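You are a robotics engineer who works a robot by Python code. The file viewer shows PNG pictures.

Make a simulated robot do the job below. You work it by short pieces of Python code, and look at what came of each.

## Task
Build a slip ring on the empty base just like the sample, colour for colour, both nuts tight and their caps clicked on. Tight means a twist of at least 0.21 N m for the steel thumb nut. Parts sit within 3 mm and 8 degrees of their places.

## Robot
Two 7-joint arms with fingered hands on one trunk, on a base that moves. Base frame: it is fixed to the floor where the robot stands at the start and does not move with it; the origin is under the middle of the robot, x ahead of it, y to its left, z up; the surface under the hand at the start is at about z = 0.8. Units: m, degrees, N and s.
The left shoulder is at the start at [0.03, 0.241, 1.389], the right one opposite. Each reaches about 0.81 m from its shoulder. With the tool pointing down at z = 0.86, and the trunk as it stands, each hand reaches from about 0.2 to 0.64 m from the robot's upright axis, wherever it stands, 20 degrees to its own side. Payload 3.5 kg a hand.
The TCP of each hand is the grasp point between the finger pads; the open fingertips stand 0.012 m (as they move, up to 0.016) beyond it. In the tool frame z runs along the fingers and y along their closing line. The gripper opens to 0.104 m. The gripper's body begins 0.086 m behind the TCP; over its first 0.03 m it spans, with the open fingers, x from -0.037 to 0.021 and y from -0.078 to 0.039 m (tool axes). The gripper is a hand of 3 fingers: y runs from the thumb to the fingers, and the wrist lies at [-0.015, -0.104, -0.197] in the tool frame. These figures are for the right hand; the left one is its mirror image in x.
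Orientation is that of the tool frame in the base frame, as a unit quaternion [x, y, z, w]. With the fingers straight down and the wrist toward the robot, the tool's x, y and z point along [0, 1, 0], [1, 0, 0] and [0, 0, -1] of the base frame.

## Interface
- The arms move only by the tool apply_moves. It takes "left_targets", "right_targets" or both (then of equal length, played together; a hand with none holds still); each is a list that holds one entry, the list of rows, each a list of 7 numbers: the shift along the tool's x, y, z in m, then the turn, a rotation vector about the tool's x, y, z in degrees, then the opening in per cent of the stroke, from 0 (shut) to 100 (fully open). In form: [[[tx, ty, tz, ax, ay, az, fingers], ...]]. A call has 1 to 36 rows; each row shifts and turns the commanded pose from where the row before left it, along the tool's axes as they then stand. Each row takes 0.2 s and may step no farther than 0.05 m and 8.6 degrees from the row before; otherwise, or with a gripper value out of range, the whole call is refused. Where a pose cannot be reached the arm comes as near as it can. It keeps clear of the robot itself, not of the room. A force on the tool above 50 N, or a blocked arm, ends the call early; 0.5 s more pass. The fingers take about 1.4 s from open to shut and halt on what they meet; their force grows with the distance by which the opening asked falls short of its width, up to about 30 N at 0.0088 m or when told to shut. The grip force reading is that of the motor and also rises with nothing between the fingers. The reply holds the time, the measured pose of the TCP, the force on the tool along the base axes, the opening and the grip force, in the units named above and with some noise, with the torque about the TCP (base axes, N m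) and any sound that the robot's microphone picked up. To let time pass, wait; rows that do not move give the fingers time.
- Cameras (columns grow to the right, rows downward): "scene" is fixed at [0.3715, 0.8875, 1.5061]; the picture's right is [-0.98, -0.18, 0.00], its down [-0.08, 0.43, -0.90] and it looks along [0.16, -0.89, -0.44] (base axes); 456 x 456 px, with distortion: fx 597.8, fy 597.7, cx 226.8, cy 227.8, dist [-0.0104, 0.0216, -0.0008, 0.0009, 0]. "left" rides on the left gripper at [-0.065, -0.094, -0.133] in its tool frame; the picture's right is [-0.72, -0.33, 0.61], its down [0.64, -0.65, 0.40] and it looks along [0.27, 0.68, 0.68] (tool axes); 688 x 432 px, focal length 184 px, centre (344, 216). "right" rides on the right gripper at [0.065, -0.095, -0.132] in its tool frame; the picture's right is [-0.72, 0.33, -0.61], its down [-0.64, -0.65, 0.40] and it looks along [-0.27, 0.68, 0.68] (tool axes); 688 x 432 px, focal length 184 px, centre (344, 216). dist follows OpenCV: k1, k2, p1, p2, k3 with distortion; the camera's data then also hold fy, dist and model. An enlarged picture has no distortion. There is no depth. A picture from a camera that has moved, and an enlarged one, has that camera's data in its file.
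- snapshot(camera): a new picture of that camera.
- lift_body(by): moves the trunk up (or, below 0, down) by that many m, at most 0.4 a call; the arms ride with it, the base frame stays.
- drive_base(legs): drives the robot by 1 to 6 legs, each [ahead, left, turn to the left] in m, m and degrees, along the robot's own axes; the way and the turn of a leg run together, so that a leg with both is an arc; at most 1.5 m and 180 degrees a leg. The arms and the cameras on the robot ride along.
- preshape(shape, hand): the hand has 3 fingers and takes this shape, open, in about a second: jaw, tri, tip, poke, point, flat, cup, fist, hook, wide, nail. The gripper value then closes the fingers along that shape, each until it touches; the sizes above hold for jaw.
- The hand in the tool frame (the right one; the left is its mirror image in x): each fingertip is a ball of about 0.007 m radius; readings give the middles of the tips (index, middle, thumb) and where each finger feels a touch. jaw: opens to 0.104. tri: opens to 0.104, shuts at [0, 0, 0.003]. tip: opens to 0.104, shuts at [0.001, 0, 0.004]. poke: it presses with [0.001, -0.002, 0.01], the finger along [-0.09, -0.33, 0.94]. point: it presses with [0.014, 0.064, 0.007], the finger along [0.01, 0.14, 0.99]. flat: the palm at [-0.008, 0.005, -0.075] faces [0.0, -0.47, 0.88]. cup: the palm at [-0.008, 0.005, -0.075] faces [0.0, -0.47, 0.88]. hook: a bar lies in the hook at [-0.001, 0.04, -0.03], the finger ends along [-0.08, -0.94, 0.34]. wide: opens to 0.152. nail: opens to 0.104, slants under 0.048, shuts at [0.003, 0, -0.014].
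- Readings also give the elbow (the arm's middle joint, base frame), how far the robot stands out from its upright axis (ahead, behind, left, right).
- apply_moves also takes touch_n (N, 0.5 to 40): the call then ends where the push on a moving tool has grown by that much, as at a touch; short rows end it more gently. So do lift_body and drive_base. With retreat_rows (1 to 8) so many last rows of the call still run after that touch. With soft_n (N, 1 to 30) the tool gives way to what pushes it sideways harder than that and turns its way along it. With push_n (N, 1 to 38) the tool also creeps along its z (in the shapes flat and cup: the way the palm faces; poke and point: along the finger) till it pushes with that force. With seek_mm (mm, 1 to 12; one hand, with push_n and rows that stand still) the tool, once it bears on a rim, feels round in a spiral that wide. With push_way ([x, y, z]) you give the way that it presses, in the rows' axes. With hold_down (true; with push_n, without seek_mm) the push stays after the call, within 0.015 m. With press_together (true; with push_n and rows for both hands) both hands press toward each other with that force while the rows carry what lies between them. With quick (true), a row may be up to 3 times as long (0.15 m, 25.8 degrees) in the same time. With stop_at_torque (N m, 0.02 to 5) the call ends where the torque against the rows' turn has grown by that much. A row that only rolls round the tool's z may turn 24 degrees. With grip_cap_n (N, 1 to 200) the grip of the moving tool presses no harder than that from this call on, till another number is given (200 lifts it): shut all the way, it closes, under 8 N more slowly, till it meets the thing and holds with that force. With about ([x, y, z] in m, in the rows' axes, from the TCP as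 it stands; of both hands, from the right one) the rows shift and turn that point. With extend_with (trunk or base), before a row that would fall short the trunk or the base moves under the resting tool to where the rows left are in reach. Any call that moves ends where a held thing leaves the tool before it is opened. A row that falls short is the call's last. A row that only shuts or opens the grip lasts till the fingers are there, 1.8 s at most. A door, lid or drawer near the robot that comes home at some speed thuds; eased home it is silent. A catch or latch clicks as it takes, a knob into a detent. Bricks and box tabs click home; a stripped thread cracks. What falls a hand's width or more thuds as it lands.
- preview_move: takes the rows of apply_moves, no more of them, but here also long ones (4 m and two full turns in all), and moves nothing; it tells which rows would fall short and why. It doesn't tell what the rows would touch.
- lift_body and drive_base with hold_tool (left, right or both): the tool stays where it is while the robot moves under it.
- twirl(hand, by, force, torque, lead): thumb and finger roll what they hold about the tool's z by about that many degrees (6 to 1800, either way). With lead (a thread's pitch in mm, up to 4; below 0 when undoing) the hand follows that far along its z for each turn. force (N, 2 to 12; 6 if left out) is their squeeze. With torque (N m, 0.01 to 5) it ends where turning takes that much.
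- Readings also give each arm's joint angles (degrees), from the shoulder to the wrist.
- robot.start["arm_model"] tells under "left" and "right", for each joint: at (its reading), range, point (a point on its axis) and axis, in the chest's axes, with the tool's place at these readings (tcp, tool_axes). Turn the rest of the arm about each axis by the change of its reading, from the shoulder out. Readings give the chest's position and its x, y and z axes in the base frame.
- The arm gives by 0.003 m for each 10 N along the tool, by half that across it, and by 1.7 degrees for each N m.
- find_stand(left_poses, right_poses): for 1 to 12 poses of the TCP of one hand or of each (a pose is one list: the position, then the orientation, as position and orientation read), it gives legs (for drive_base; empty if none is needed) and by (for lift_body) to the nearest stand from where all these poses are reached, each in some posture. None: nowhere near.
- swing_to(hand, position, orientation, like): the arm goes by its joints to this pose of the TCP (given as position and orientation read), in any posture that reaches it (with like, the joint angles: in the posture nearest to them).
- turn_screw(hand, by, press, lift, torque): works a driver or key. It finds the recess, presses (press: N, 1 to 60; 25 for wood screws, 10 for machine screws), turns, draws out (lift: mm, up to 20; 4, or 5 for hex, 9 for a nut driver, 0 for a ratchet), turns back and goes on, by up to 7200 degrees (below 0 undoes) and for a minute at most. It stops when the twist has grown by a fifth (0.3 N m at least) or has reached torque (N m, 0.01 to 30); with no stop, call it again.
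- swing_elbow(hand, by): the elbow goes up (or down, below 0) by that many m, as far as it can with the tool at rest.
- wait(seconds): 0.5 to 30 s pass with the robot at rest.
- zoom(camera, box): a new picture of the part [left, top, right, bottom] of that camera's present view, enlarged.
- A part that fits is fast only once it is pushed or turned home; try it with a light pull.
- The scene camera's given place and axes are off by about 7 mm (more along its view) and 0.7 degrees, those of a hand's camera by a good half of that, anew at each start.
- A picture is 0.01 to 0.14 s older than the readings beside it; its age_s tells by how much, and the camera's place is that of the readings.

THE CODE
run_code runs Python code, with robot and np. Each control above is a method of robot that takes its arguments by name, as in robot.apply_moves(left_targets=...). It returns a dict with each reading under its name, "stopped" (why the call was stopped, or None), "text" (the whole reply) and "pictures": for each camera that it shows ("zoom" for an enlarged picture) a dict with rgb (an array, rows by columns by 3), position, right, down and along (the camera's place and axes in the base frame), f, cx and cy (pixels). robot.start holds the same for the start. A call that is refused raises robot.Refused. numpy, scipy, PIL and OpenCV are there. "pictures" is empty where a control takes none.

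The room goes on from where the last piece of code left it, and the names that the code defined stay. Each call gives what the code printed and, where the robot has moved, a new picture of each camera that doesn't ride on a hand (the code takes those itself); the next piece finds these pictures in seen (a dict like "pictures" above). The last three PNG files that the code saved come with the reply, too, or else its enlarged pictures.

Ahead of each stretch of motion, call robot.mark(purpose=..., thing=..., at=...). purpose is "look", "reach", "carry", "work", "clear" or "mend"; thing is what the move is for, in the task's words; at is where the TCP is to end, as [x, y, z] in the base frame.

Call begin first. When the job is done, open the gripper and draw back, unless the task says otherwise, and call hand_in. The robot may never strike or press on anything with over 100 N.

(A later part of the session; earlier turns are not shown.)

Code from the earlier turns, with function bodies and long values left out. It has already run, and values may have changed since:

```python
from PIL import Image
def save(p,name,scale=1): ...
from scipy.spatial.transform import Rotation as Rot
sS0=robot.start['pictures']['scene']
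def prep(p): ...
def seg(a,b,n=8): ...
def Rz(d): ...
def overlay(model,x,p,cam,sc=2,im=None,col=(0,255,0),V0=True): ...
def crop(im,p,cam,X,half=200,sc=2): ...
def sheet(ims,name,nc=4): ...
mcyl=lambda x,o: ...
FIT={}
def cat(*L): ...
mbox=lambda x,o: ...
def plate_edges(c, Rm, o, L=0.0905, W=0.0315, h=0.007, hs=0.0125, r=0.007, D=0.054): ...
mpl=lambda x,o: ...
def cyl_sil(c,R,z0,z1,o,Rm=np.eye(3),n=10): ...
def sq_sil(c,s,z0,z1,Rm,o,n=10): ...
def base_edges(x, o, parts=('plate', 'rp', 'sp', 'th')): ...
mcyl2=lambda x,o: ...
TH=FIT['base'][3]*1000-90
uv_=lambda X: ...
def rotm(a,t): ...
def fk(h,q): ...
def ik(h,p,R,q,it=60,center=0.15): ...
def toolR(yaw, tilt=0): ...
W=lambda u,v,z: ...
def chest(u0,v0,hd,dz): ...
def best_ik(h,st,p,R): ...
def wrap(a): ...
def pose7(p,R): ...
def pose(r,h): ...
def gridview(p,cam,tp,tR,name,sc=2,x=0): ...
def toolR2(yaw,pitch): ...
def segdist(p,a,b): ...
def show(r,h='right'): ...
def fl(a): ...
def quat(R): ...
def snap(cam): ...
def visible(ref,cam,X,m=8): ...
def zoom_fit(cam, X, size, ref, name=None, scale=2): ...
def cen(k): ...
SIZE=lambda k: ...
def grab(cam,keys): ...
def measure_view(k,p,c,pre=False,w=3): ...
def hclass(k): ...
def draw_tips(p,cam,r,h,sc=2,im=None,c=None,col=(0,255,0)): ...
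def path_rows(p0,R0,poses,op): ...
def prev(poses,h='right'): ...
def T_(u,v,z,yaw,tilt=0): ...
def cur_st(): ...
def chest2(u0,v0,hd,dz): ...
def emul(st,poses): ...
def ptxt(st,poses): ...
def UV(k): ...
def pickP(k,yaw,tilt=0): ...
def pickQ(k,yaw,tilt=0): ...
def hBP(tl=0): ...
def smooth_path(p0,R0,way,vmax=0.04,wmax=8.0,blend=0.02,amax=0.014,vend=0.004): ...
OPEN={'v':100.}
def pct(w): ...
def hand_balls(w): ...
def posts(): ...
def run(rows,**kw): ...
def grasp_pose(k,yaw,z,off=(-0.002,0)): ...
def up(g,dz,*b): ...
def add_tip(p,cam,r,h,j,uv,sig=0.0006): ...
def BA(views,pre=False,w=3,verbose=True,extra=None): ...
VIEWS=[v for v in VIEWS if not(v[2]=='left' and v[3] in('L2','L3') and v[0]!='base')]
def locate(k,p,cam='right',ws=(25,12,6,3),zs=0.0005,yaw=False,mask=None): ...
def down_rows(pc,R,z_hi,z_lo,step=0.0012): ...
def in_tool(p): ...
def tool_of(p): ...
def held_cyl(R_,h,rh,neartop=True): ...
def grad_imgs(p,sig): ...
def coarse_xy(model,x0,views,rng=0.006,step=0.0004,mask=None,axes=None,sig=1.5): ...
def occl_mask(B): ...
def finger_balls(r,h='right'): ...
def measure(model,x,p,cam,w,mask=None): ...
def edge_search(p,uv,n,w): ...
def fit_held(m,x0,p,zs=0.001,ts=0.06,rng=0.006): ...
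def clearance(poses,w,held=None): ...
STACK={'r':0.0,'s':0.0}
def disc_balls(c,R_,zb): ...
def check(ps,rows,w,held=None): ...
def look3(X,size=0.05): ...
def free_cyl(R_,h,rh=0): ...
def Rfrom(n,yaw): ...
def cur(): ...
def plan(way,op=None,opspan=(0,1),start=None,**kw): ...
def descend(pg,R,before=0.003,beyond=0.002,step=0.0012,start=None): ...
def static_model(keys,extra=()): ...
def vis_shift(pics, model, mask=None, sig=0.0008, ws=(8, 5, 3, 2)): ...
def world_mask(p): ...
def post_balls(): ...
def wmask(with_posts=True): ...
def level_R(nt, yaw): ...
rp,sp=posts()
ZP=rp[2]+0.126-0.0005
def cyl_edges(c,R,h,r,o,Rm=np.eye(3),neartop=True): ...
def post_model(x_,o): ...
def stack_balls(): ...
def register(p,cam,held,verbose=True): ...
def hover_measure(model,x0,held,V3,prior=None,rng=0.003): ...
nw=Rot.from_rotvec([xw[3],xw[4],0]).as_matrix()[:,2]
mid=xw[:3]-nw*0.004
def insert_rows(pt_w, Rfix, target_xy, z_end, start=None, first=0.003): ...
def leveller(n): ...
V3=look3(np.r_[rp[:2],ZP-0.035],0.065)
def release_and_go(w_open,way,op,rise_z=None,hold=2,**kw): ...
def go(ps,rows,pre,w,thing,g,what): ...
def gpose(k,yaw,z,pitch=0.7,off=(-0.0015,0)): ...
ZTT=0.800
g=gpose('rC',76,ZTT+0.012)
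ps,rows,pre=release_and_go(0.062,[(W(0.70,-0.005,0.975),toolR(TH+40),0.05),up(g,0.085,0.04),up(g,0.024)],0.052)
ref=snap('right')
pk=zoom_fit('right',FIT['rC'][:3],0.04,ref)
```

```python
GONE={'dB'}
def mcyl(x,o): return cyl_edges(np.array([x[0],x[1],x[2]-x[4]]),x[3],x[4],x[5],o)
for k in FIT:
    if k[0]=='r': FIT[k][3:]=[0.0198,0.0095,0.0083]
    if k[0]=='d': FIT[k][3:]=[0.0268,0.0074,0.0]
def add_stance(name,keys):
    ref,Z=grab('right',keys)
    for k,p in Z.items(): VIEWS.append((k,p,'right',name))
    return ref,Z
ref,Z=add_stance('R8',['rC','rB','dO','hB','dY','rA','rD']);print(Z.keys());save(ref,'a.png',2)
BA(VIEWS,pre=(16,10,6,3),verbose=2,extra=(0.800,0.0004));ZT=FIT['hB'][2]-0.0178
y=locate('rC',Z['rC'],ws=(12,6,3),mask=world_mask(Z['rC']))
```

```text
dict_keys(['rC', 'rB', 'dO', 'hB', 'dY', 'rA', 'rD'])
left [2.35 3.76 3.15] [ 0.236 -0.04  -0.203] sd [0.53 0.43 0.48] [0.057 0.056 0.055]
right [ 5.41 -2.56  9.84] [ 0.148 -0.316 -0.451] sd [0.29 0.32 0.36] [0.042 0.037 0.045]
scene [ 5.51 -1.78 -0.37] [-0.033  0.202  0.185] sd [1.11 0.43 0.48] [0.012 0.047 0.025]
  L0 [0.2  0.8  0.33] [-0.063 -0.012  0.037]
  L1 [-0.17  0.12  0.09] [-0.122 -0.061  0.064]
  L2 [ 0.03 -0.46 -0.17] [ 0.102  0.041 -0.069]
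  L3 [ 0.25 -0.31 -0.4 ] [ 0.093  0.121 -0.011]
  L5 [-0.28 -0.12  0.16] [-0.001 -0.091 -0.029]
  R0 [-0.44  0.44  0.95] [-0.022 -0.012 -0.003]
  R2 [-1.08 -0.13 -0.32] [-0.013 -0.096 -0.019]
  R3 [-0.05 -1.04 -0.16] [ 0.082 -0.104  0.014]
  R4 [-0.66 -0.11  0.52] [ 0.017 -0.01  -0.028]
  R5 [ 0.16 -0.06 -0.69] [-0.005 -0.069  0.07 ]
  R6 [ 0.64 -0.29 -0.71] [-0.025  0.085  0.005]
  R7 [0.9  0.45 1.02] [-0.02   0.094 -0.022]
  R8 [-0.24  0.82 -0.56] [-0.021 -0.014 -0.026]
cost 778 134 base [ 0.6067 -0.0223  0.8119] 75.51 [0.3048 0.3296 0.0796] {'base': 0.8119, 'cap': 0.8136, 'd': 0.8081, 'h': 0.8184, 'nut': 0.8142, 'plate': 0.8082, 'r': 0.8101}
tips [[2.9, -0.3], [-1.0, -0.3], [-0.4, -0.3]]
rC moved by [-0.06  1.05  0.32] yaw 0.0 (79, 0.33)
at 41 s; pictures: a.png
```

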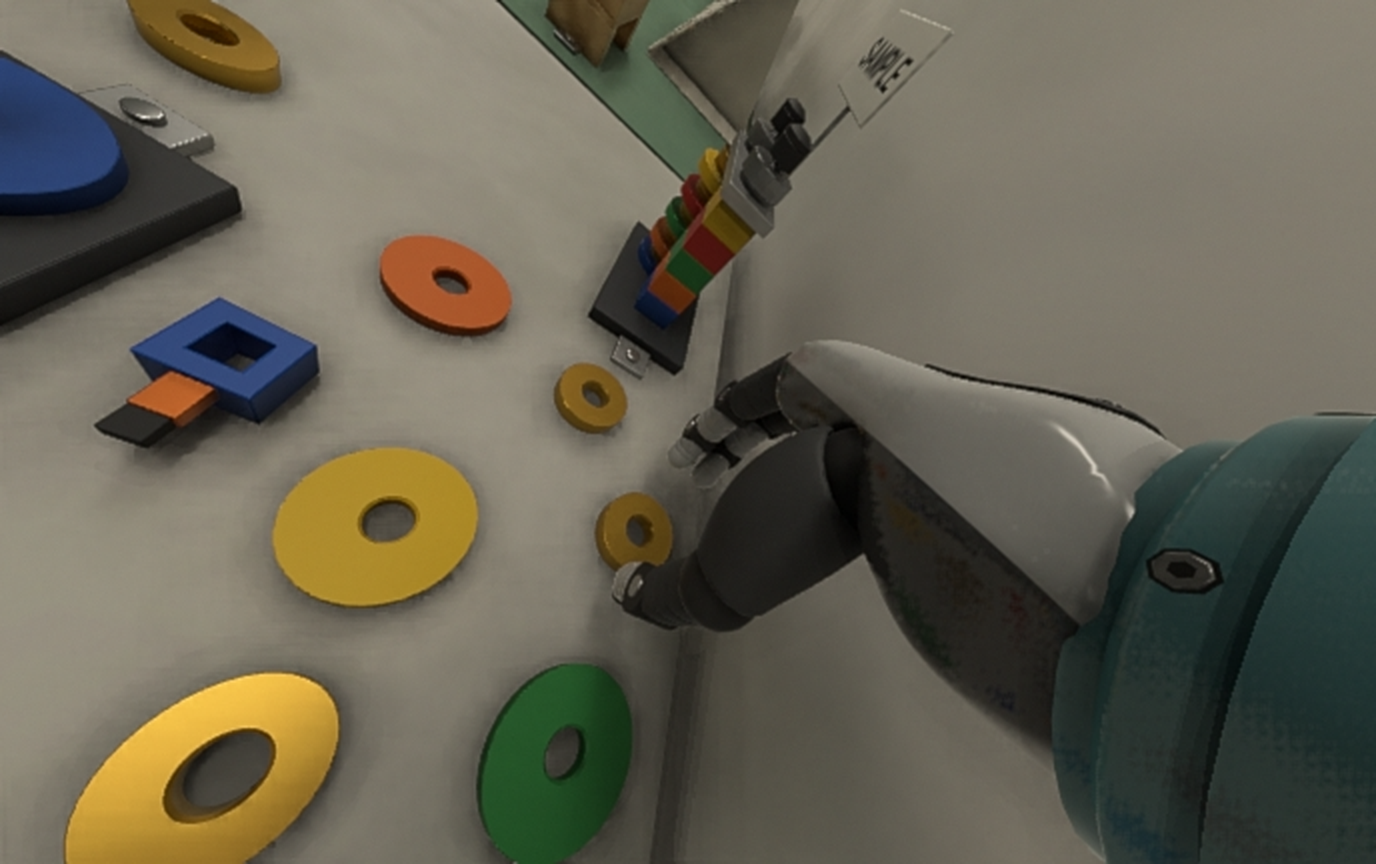

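```python
def pick(k,y,pic,yaw,force,pitch=0.7,off=(-0.0015,-0.001),z=0.8122,touch=True,w=None):
    R=toolR2(TH+yaw,pitch);p=y[:3].copy();p[2]=z;p=p-R@np.array([off[0],off[1],0])
    st=tool_of(pic);c=cur()[0];st=(np.r_[st[0][:2],c[2]],st[1])
    ps,rows=descend(p,R,0.002,0.0024 if touch else 0.0001,start=st)
    if not check(ps,rows,w or OPEN['v']*0.00104): return None
    r=run(rows,touch_n=1.8) if touch else run(rows)
    if touch and cur()[0][2]>z+0.004: print('stopped high');return None
    return run([[0,0,0,0,0,0,0]]*3,grip_cap_n=force)
r=pick('rC',y,Z['rC'],76,6)
V3=look3(y[:3],0.045)
for (p,c),n in zip(V3,'abc'): save(p,n+'.png',2)
```

```text
8 rows; clear {'wall': 13} | every row is in reach
t 42.6 stop: stopped in row 6 (right hand): the force on the tool changed by as much as was asked; the commanded pose now lies on the row's line, as far along as the tool got | uvz [ 0.8393 -0.0176  0.8123] yaw 75.8 lean [0.11 0.69] F [0.1, 0.2, -0.4] T [0.02, -0.01, 0.02] open 0.0518 grip 0.1
   tips [[0.0059, 0.0332, 0.0039], [-0.0112, 0.0332, 0.0041], [0.0004, -0.0345, 0.0034]] q [55.1, 5.1, -40.1, 39.5, 65.8, -59.8, -61.7] chest [0.2772, -0.0767, 1.2536]
    {'right_touch': [None, None, [0.0043, -0.0384, 0.012]], "right joints allow a turn about the tool's z of": [130.0, -10.0], 'stopped in row 6 (right hand)': "the force on the tool changed by as much as was asked; the commanded pose now lies on the row's line, as far along as the tool got"}
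t 44.2 stop: None | uvz [ 0.8392 -0.0178  0.8123] yaw 75.8 lean [0.11 0.69] F [-0.1, -0.3, 0.8] T [-0.05, 0.07, 0.01] open 0.032 grip 5.8
   tips [[0.0059, 0.0211, 0.0043], [-0.011, 0.0207, 0.0022], [0.0003, -0.0267, 0.0033]] q [55.1, 5.1, -40.1, 39.6, 65.8, -59.8, -61.7] chest [0.2772, -0.0767, 1.2536]
    {'left_mean force': [0.11, 0.01, 0.07], 'right_mean force': [-0.12, -0.23, 0.99], 'right_touch': [[0.006, 0.017, 0.0047], [-0.0088, 0.015, 0.003], [0.0022, -0.0238, 0.0051]], "right joints allow a turn about the tool's z of": [130.0, -10.0]}
at 44 s; pictures: scene, a.png, b.png, c.png
```

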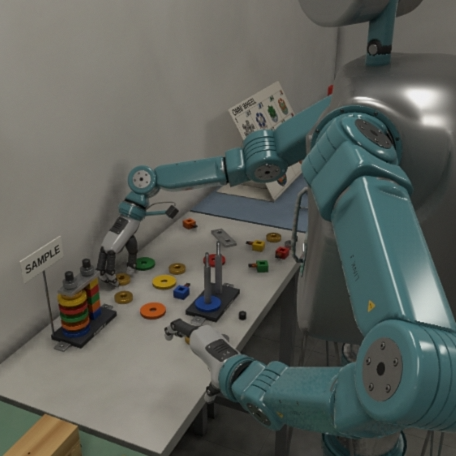

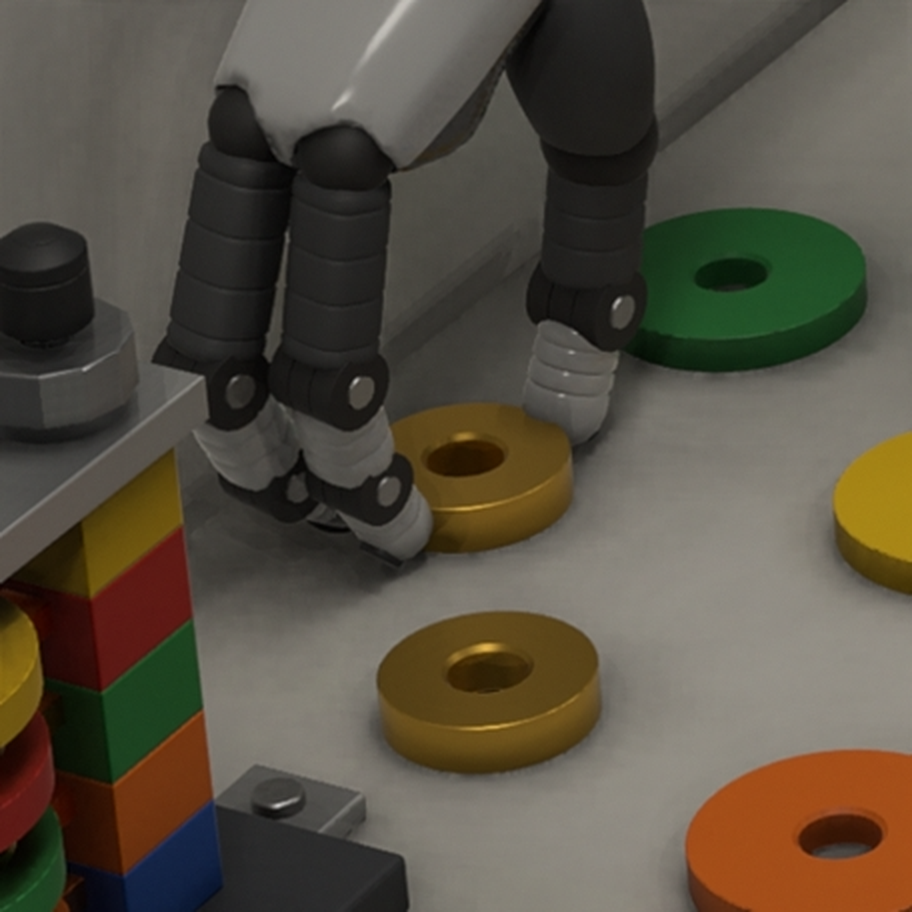

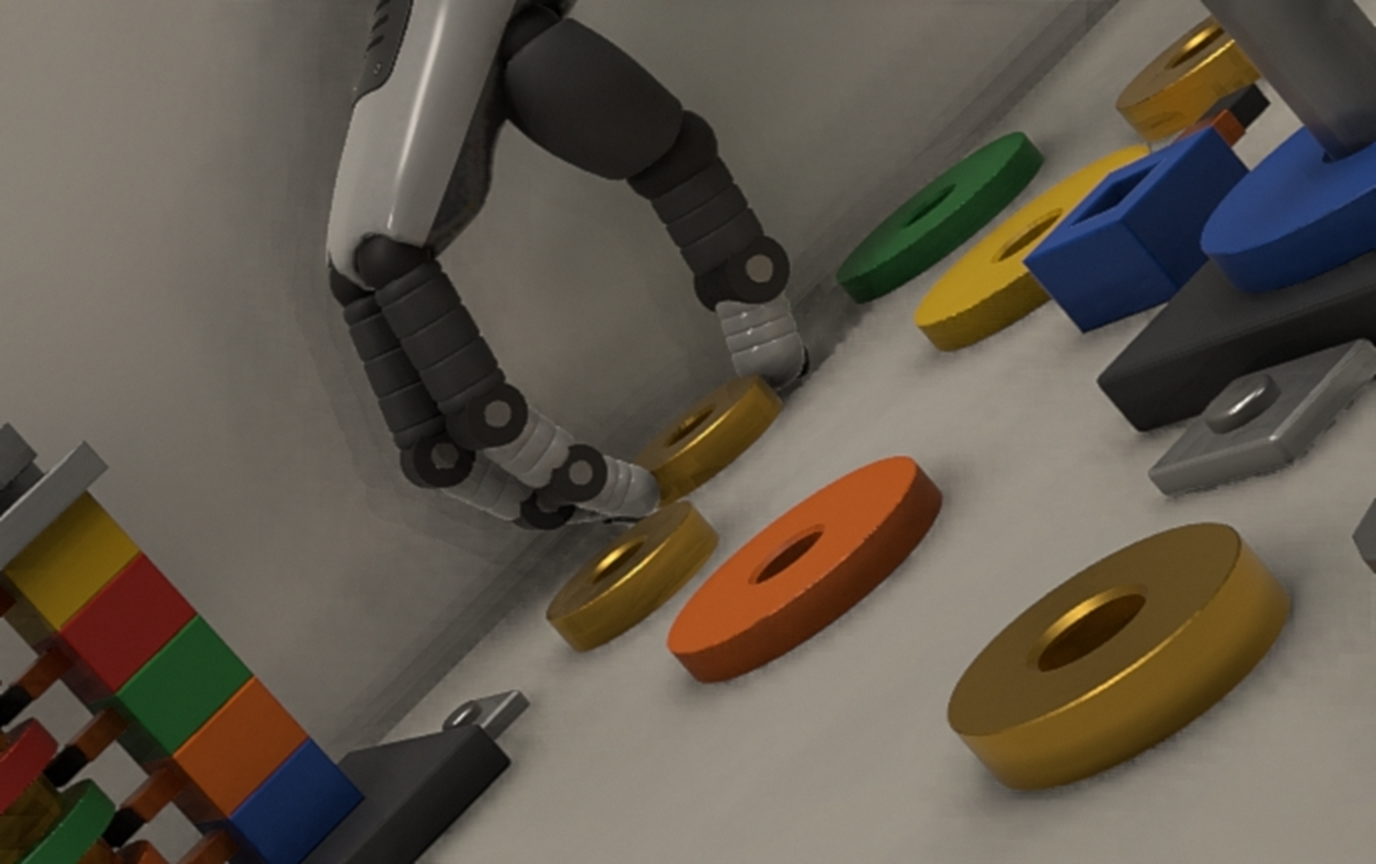

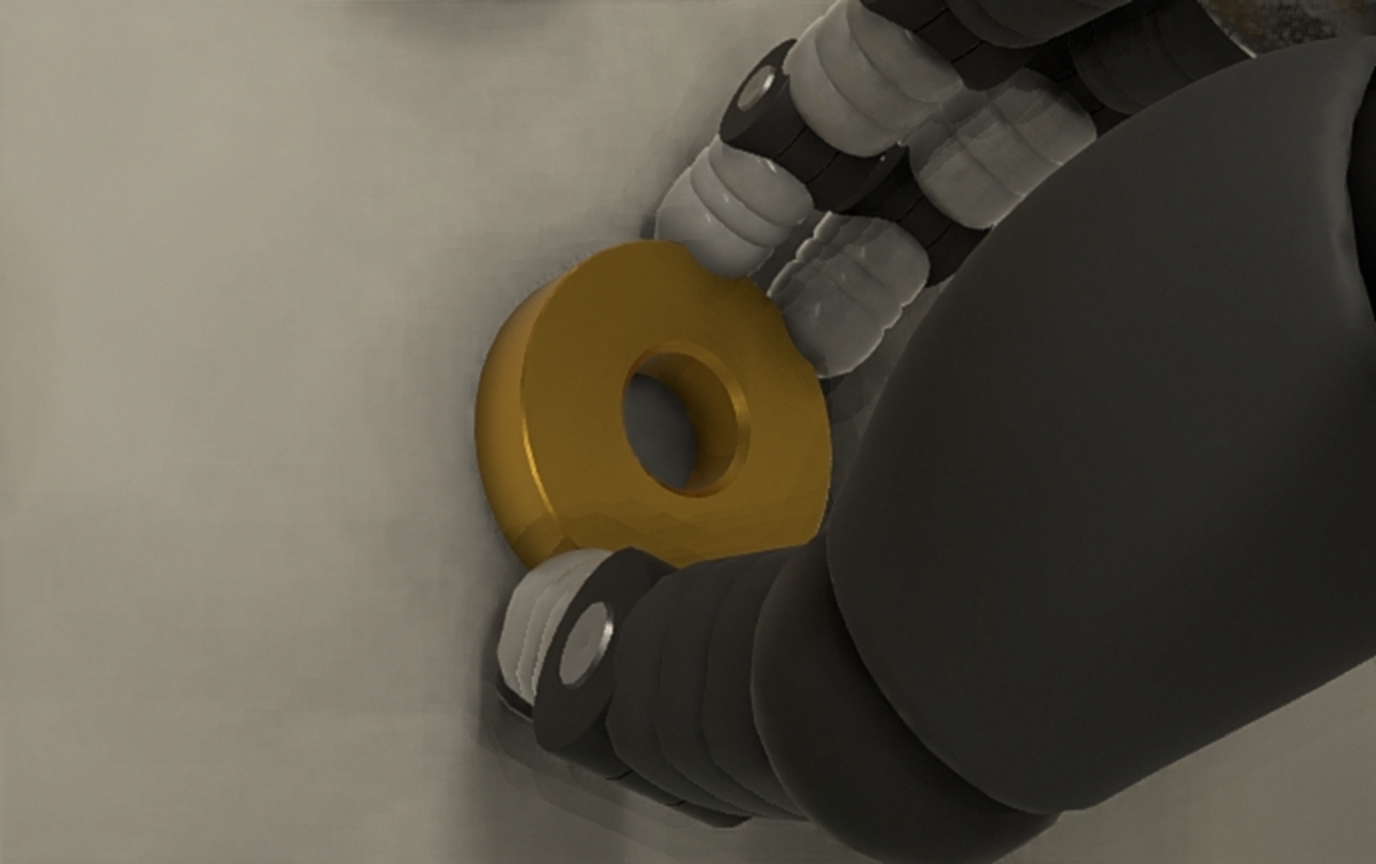

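```python
mhr=held_cyl(0.0198,0.0095,0.0083)
def held_pic(size=0.04):
    ref=snap('right');tp,tR=tool_of(ref);return zoom_fit('right',tp+tR@np.array([-0.002,-0.003,0.005]),size,ref)
pH0=held_pic();x0h=fit_held(mhr,[-0.002,-0.003,0.0023,-0.012,0],pH0,zs=0.0003,ts=0.01)
robot.mark(purpose='carry',thing='brass ring',at=fl(rp+[0,0,0.065]))
tp,tR=cur();ps,rows=plan([(tp+[0,0,0.02],tR)],vmax=0.012,amax=0.005,vend=0.002)
r=run(rows)
pH1=held_pic();x1h=fit_held(mhr,x0h,pH1,zs=0.001,ts=0.05)
sheet([overlay(mhr,x0h,in_tool(pH0),'right')[100:760,380:1000],overlay(mhr,x1h,in_tool(pH1),'right')[100:760,380:1000]],'a.png',2)
zoom_fit('scene',tp+[0,0,0.02],0.05,sS0,'b.png')
```

```text
in hand [ 0.59 -1.47  2.02] [ 1.75 -0.02] (58, 0.27)
t 45.3 stop: None | uvz [ 0.8396 -0.0178  0.8318] yaw 75.8 lean [0.23 0.69] F [-0.1, 0.0, -1.2] T [0.0, -0.02, -0.01] open 0.0309 grip 6.3
   tips [[0.0069, 0.022, 0.0046], [-0.011, 0.0207, 0.0022], [0.0003, -0.0267, 0.0033]] q [54.9, 7.0, -40.4, 45.4, 64.8, -62.3, -57.4] chest [0.2774, -0.0767, 1.2536]
    {'right_touch': [[0.0058, 0.017, 0.0043], [-0.0094, 0.0145, 0.003], [0.0004, -0.0217, 0.0035]], "right joints allow a turn about the tool's z of": [130.0, -10.0]}
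in hand [ 0.78 -1.49  1.96] [ 2.16 -0.82] (59, 0.25)
at 45 s; pictures: scene, a.png, b.png
```

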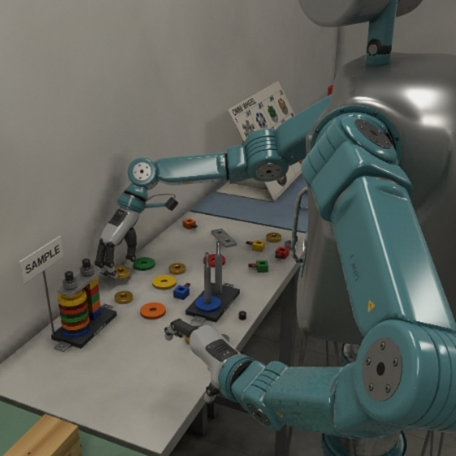

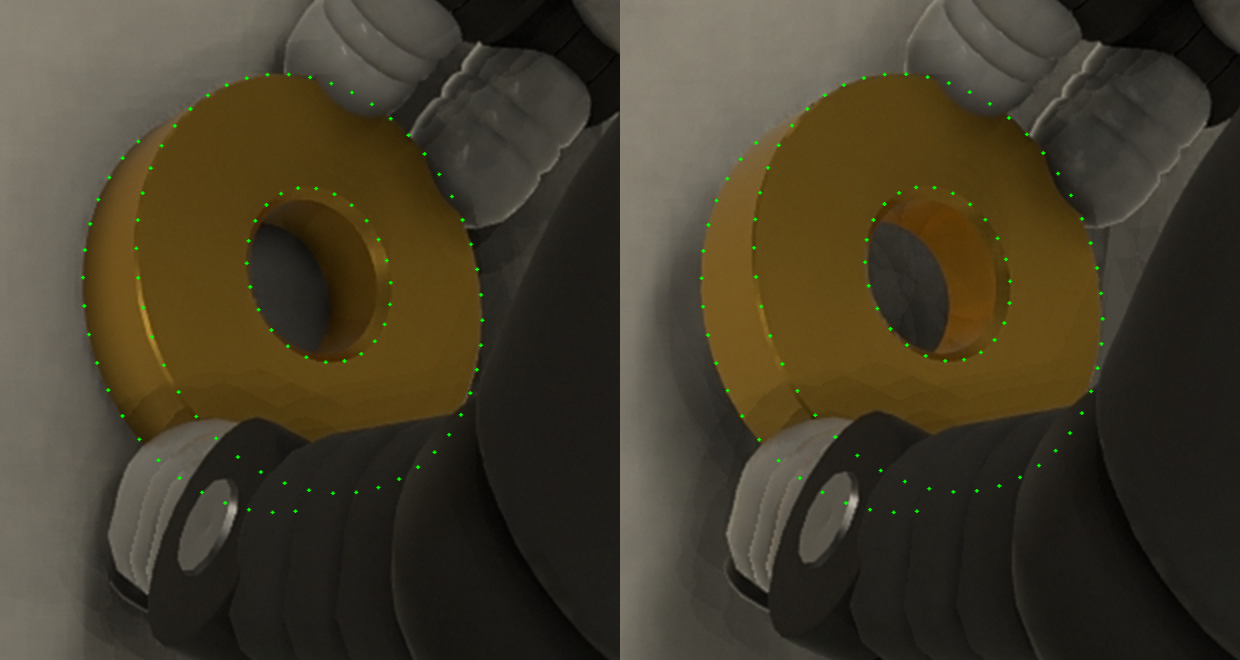

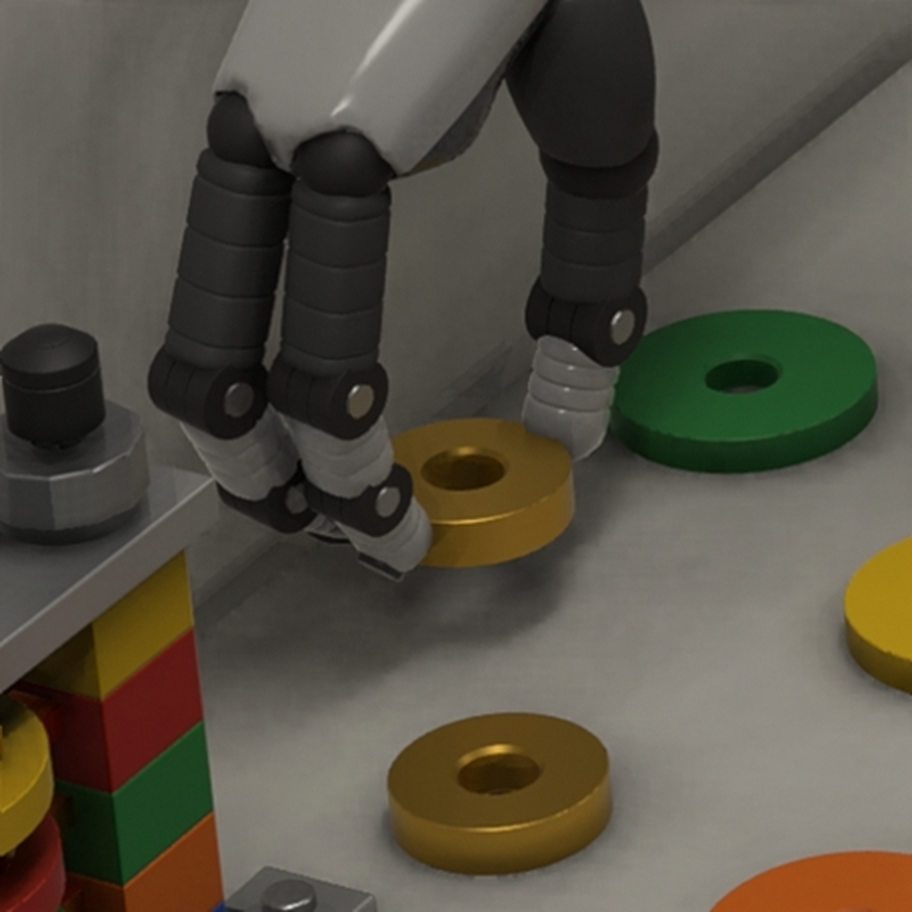

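```python
rp,sp=posts();ZP=rp[2]+0.126-0.0005
def carry_round(ct,nt,h,Rad,yaw,vias,gap=0.008,lift=0.0):
    Rp=level_R(nt,yaw);inh=ct-nt*h;hov=np.r_[rp[:2],ZP+gap]-Rp@inh
    ps,rows=plan(vias(hov,Rp)+[(hov+[0,0,0.006],Rp,0.008),(hov,Rp)],vmax=0.04,amax=0.011,vend=0.002)
    hb=disc_balls(inh,Rad,inh[2])
    if not check(ps,rows,2*Rad-0.006,hb): return None
    r=run(rows);print('aim',uv_(hov))
    return r,np.vstack([hb,hb-[0,0,0.004,0]])
def measure_round(model,ct,h,hb,target=None):
    target=rp if target is None else target
    V3=look3(np.r_[target[:2],ZP-0.005]);tp,tR=cur()
    xw=hover_measure(model,np.r_[tp+tR@ct,0,0],hb,V3,prior=lambda x:x[3:]/0.05)
    nw=Rot.from_rotvec([xw[3],xw[4],0]).as_matrix()[:,2];mid=xw[:3]-nw*h/2
    print('offset uv mm',(uv_(mid-np.r_[target[:2],ZP])*1000).round(2),'tilt',np.degrees(uv_(nw)[:2]).round(2),'in tool',tR.T@(xw[:3]-tp));return mid,nw
mfr=free_cyl(0.0198,0.0095,0.0083)
ct=x1h[:3].copy();nt=Rot.from_rotvec(np.radians([1.3,-0.4,0])).as_matrix()@[0,0,-1.]
tp,tR=cur()
out=carry_round(ct,nt,0.010,0.02,28,lambda hov,Rp:[(tp+W(-0.025,0,0.06),toolR2(TH+70,0.7),0.05),(hov+W(0.07,-0.005,0.016),toolR2(TH+38,0.7),0.045)])
if out:
    r,hb=out;mid,nw=measure_round(mfr,ct,0.010,hb)
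```

```text
12 rows; clear {'rp': 8, 'sp': 27, 'wall': 12} | every row is in reach
t 48.2 stop: None | uvz [0.6066 0.0042 0.9564] yaw 28.08 lean [0.74 0.55] F [-0.6, 1.3, -1.3] T [0.02, -0.01, 0.0] open 0.0308 grip 6.1
   tips [[0.0061, 0.022, 0.0038], [-0.0113, 0.0209, 0.0036], [0.0003, -0.0267, 0.0033]] q [28.8, 13.7, -53.3, 134.0, 6.5, -104.3, 38.4] chest [0.2773, -0.0767, 1.2536]
    {'right_touch': [[0.0056, 0.0168, 0.0041], [-0.0093, 0.0154, 0.0043], [0.0008, -0.0218, 0.003]], "right joints allow a turn about the tool's z of": [20.0, -250.0]}
aim [0.6082 0.0045 0.9574]
 reg scene [0.08 0.02 0.33] (158, 0.22)
 reg left [ 0.47 -0.63  0.36] (147, 0.46)
 reg right [-2.32  1.07  0.7 ] (164, 0.29)
 fit (190, 0.43)
offset uv mm [-0.01 -0.97 10.88] tilt [-0.44 -0.32] in tool [-0.0011  0.0001  0.0033]
at 48 s; pictures: scene, a.png
```

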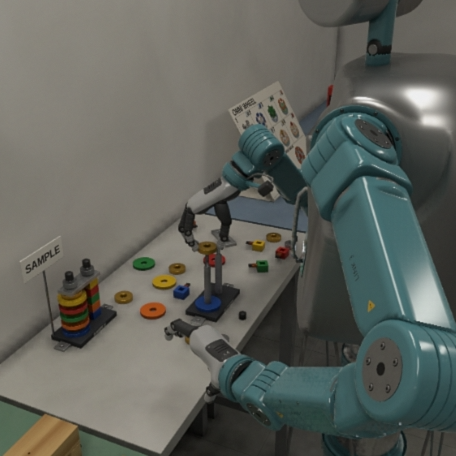

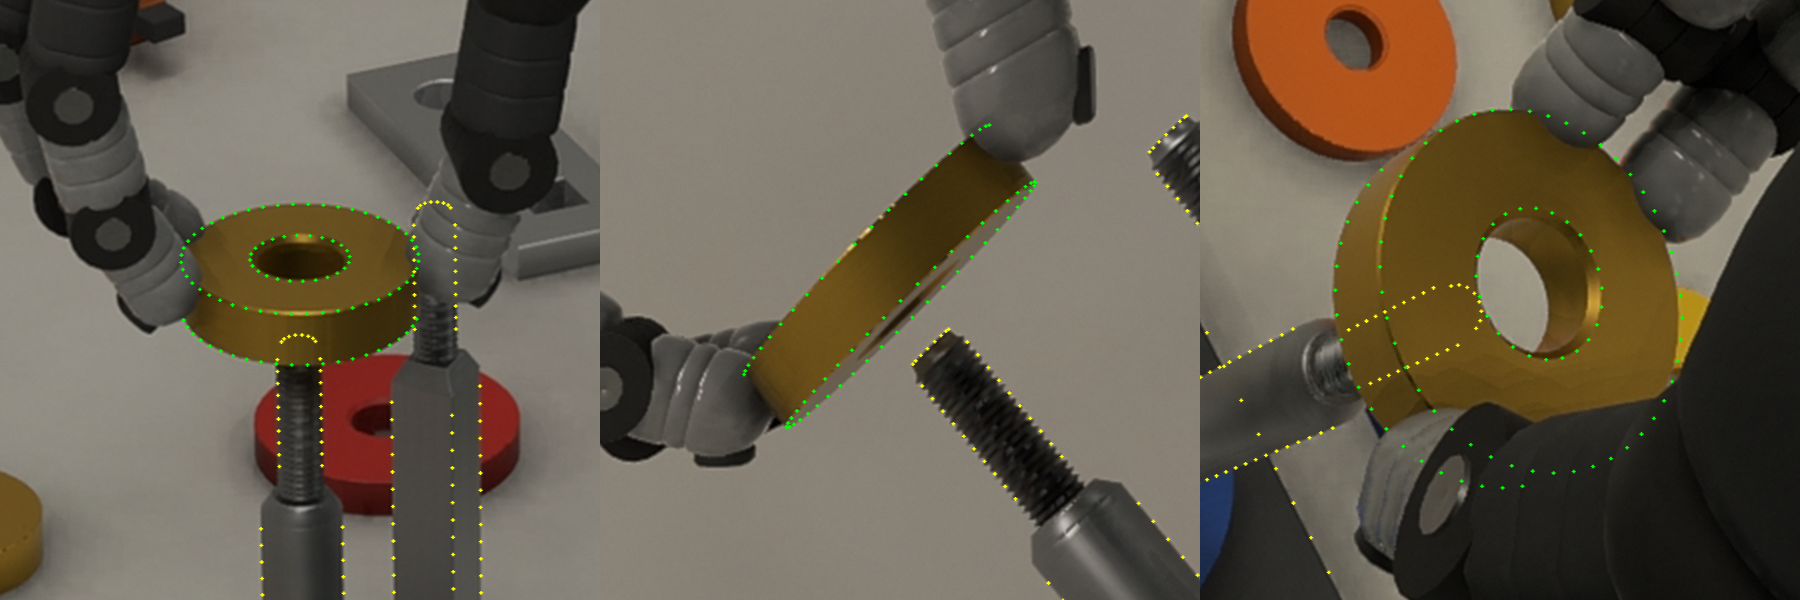

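```python
ps,rows=insert_rows(mid,leveller(nw),rp[:2],ZP-0.064)
if check(ps,rows,0.034): r=run(rows,touch_n=4)
zoom_fit('scene',rp+[0,0,0.075],0.07,sS0,'a.png')
yawB=wrap(FIT['hB'][3]*1000-90-TH);print(yawB);yawB%=360
g=gpose('hB',yawB,0.8165,pitch=0,off=(-0.002,0))
OPN=OPEN['v']
ps,rows,pre=release_and_go(0.048,[(W(0.635,-0.02,0.975),toolR(TH+75),0.05),(W(0.68,-0.025,0.972),toolR(TH+135),0.05),(g[0]+W(0.012,0,0.12),toolR(TH+yawB-4),0.04),up(g,0.03)],0.042)
print(clearance([g],0.042),clearance([up(g,0.03)],0.042));check(ps,rows,0.048)
```

```text
19 rows; clear {'rp': 9, 'sp': 24} | every row is in reach
t 51.0 stop: stopped in row 11 (right hand): the force on the tool changed by as much as was asked; the commanded pose now lies on the row's line, as far along as the tool got | uvz [0.6092 0.0061 0.9175] yaw 28.24 lean [0.74 0.55] F [-2.3, -0.9, -1.0] T [0.0, -0.03, 0.01] open 0.0308 grip 6.5
   tips [[0.0057, 0.0205, 0.0038], [-0.0113, 0.0209, 0.0036], [0.0, -0.0285, 0.0043]] q [25.0, 16.3, -55.1, 129.8, 3.6, -95.9, 38.7] chest [0.2771, -0.0768, 1.2536]
    {'right_touch': [[0.0051, 0.0159, 0.0042], [-0.0084, 0.0154, 0.0035], [0.0011, -0.0215, 0.004]], "right joints allow a turn about the tool's z of": [40.0, -240.0], 'stopped in row 11 (right hand)': "the force on the tool changed by as much as was asked; the commanded pose now lies on the row's line, as far along as the tool got"}
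179.07678543941574
{'rp': 16, 'sp': 15, 'stack': 11, 'stack_s': 24} {'rp': 16, 'sp': 15, 'stack': 26}
25 rows; clear {'rp': 11, 'sp': 14, 'stack': 24} | every row is in reach
at 51 s; pictures: scene, a.png
```

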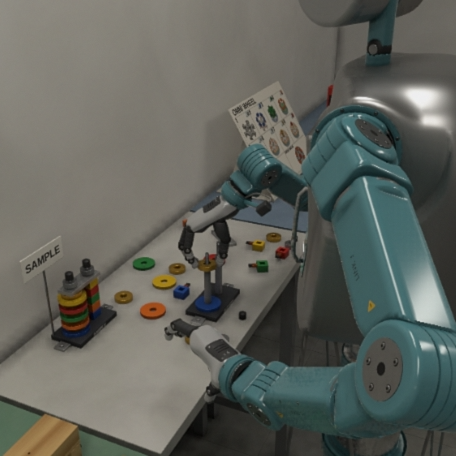

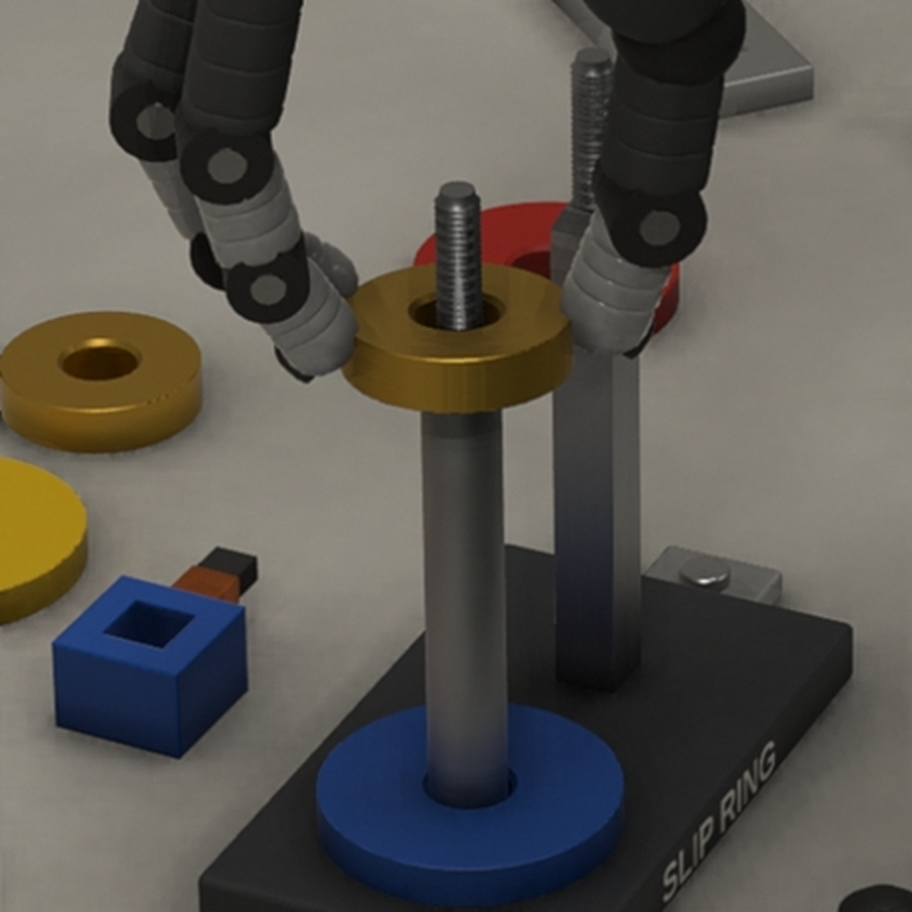

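```python
OPEN['v']=0
tp,tR=cur();F=np.array(r['right_contact_force']);d=np.r_[F[:2]/np.linalg.norm(F[:2])*0.0013,0]
zs=np.linspace(tp[2]-0.002,ZP-0.064,10);ps=[(np.r_[(tp+d)[:2],z],tR) for z in zs]
r=run(path_rows(tp,tR,ps,0),touch_n=8)
zoom_fit('scene',rp+[0,0,0.075],0.07,sS0,'a.png')
```

```text
t 53.4 stop: None | uvz [0.6072 0.0057 0.8745] yaw 28.32 lean [0.38 0.58] F [2.3, -0.5, -1.3] T [-0.03, -0.04, 0.04] open 0.0304 grip 6.2
   tips [[0.0069, 0.0222, 0.0035], [-0.0113, 0.0209, 0.0036], [-0.0004, -0.0273, 0.0033]] q [21.1, 18.5, -56.8, 124.9, 0.7, -87.3, 39.6] chest [0.2774, -0.0768, 1.2536]
    {'right_touch': [[0.0042, 0.0173, 0.0042], [-0.0086, 0.0166, 0.0039], [0.0011, -0.0212, 0.0026]], "right joints allow a turn about the tool's z of": [50.0, -240.0]}
at 53 s; pictures: scene, a.png
```

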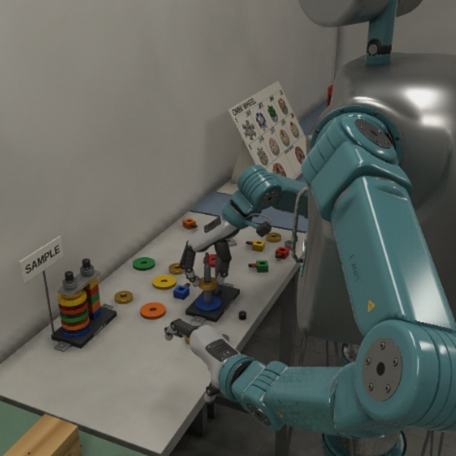

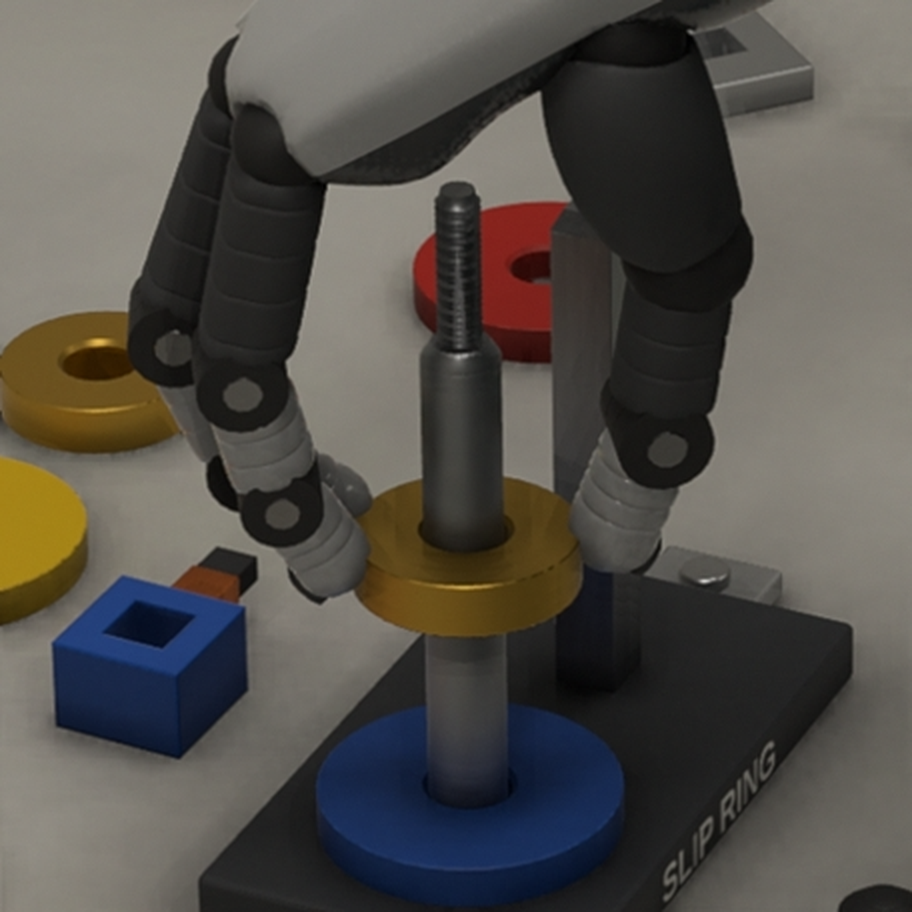

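```python
g=gpose('hB',yawB,0.815,pitch=0,off=(-0.002,0))
ps,rows,pre=release_and_go(0.048,[(W(0.635,-0.02,0.975),toolR(TH+75),0.05),(W(0.68,-0.025,0.972),toolR(TH+135),0.05),(g[0]+W(0.012,0,0.12),toolR(TH+yawB-4),0.04),up(g,0.03)],0.040)
r=go(ps,rows,pre,0.048,'blue brush holder',g,'brass ring');print('aim',uv_(ps[-1][0]))
STACK['r']=0.018;GONE.add('rC')
zoom_fit('scene',rp+[0.03,0,0.04],0.07,sS0,'a.png')
ref,Z=grab('right',['hB','dO','dR','rA','base','hG','rD','dY']);print(Z.keys());save(ref,'b.png',2);Image.fromarray(overlay(mbox,FIT['hB'],Z['hB'],'right')).save('c.png')
```

```text
26 rows; clear {'rp': 10, 'sp': 14, 'stack': 23} | every row is in reach
t 54.8 stop: None | uvz [0.6071 0.0057 0.8749] yaw 28.32 lean [0.38 0.58] F [-0.1, -0.3, 0.0] T [0.02, 0.0, 0.0] open 0.0467 grip 0.1
   tips [[0.0054, 0.0306, 0.0046], [-0.0114, 0.0312, 0.0044], [0.0002, -0.0334, 0.0029]] q [21.1, 18.5, -56.8, 125.0, 0.7, -87.4, 39.6] chest [0.2773, -0.0767, 1.2536]
    {'left_mean force': [-0.03, 0.03, 0.23], 'right_mean force': [0.1, 0.0, -0.17], "right joints allow a turn about the tool's z of": [50.0, -240.0]}
t 60.5 stop: None | uvz [ 0.6856 -0.023   0.8453] yaw 179.07 lean [ 0.09 -0.07] F [-0.1, 0.2, 0.3] T [0.02, -0.05, 0.01] open 0.0384 grip 0.1
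   tips [[0.0065, 0.0266, 0.0037], [-0.0112, 0.0273, 0.0035], [-0.0001, -0.0278, 0.0042]] q [68.5, 2.5, -82.1, 46.8, 94.4, -100.1, -129.1] chest [0.2774, -0.0766, 1.2534]
    {"right joints allow a turn about the tool's z of": [230.0, -60.0]}
aim [ 0.6841 -0.0233  0.845 ]
dict_keys(['hB', 'dO', 'dR', 'rA', 'base', 'hG', 'rD', 'dY'])
at 61 s; pictures: scene, a.png, b.png, c.png
```

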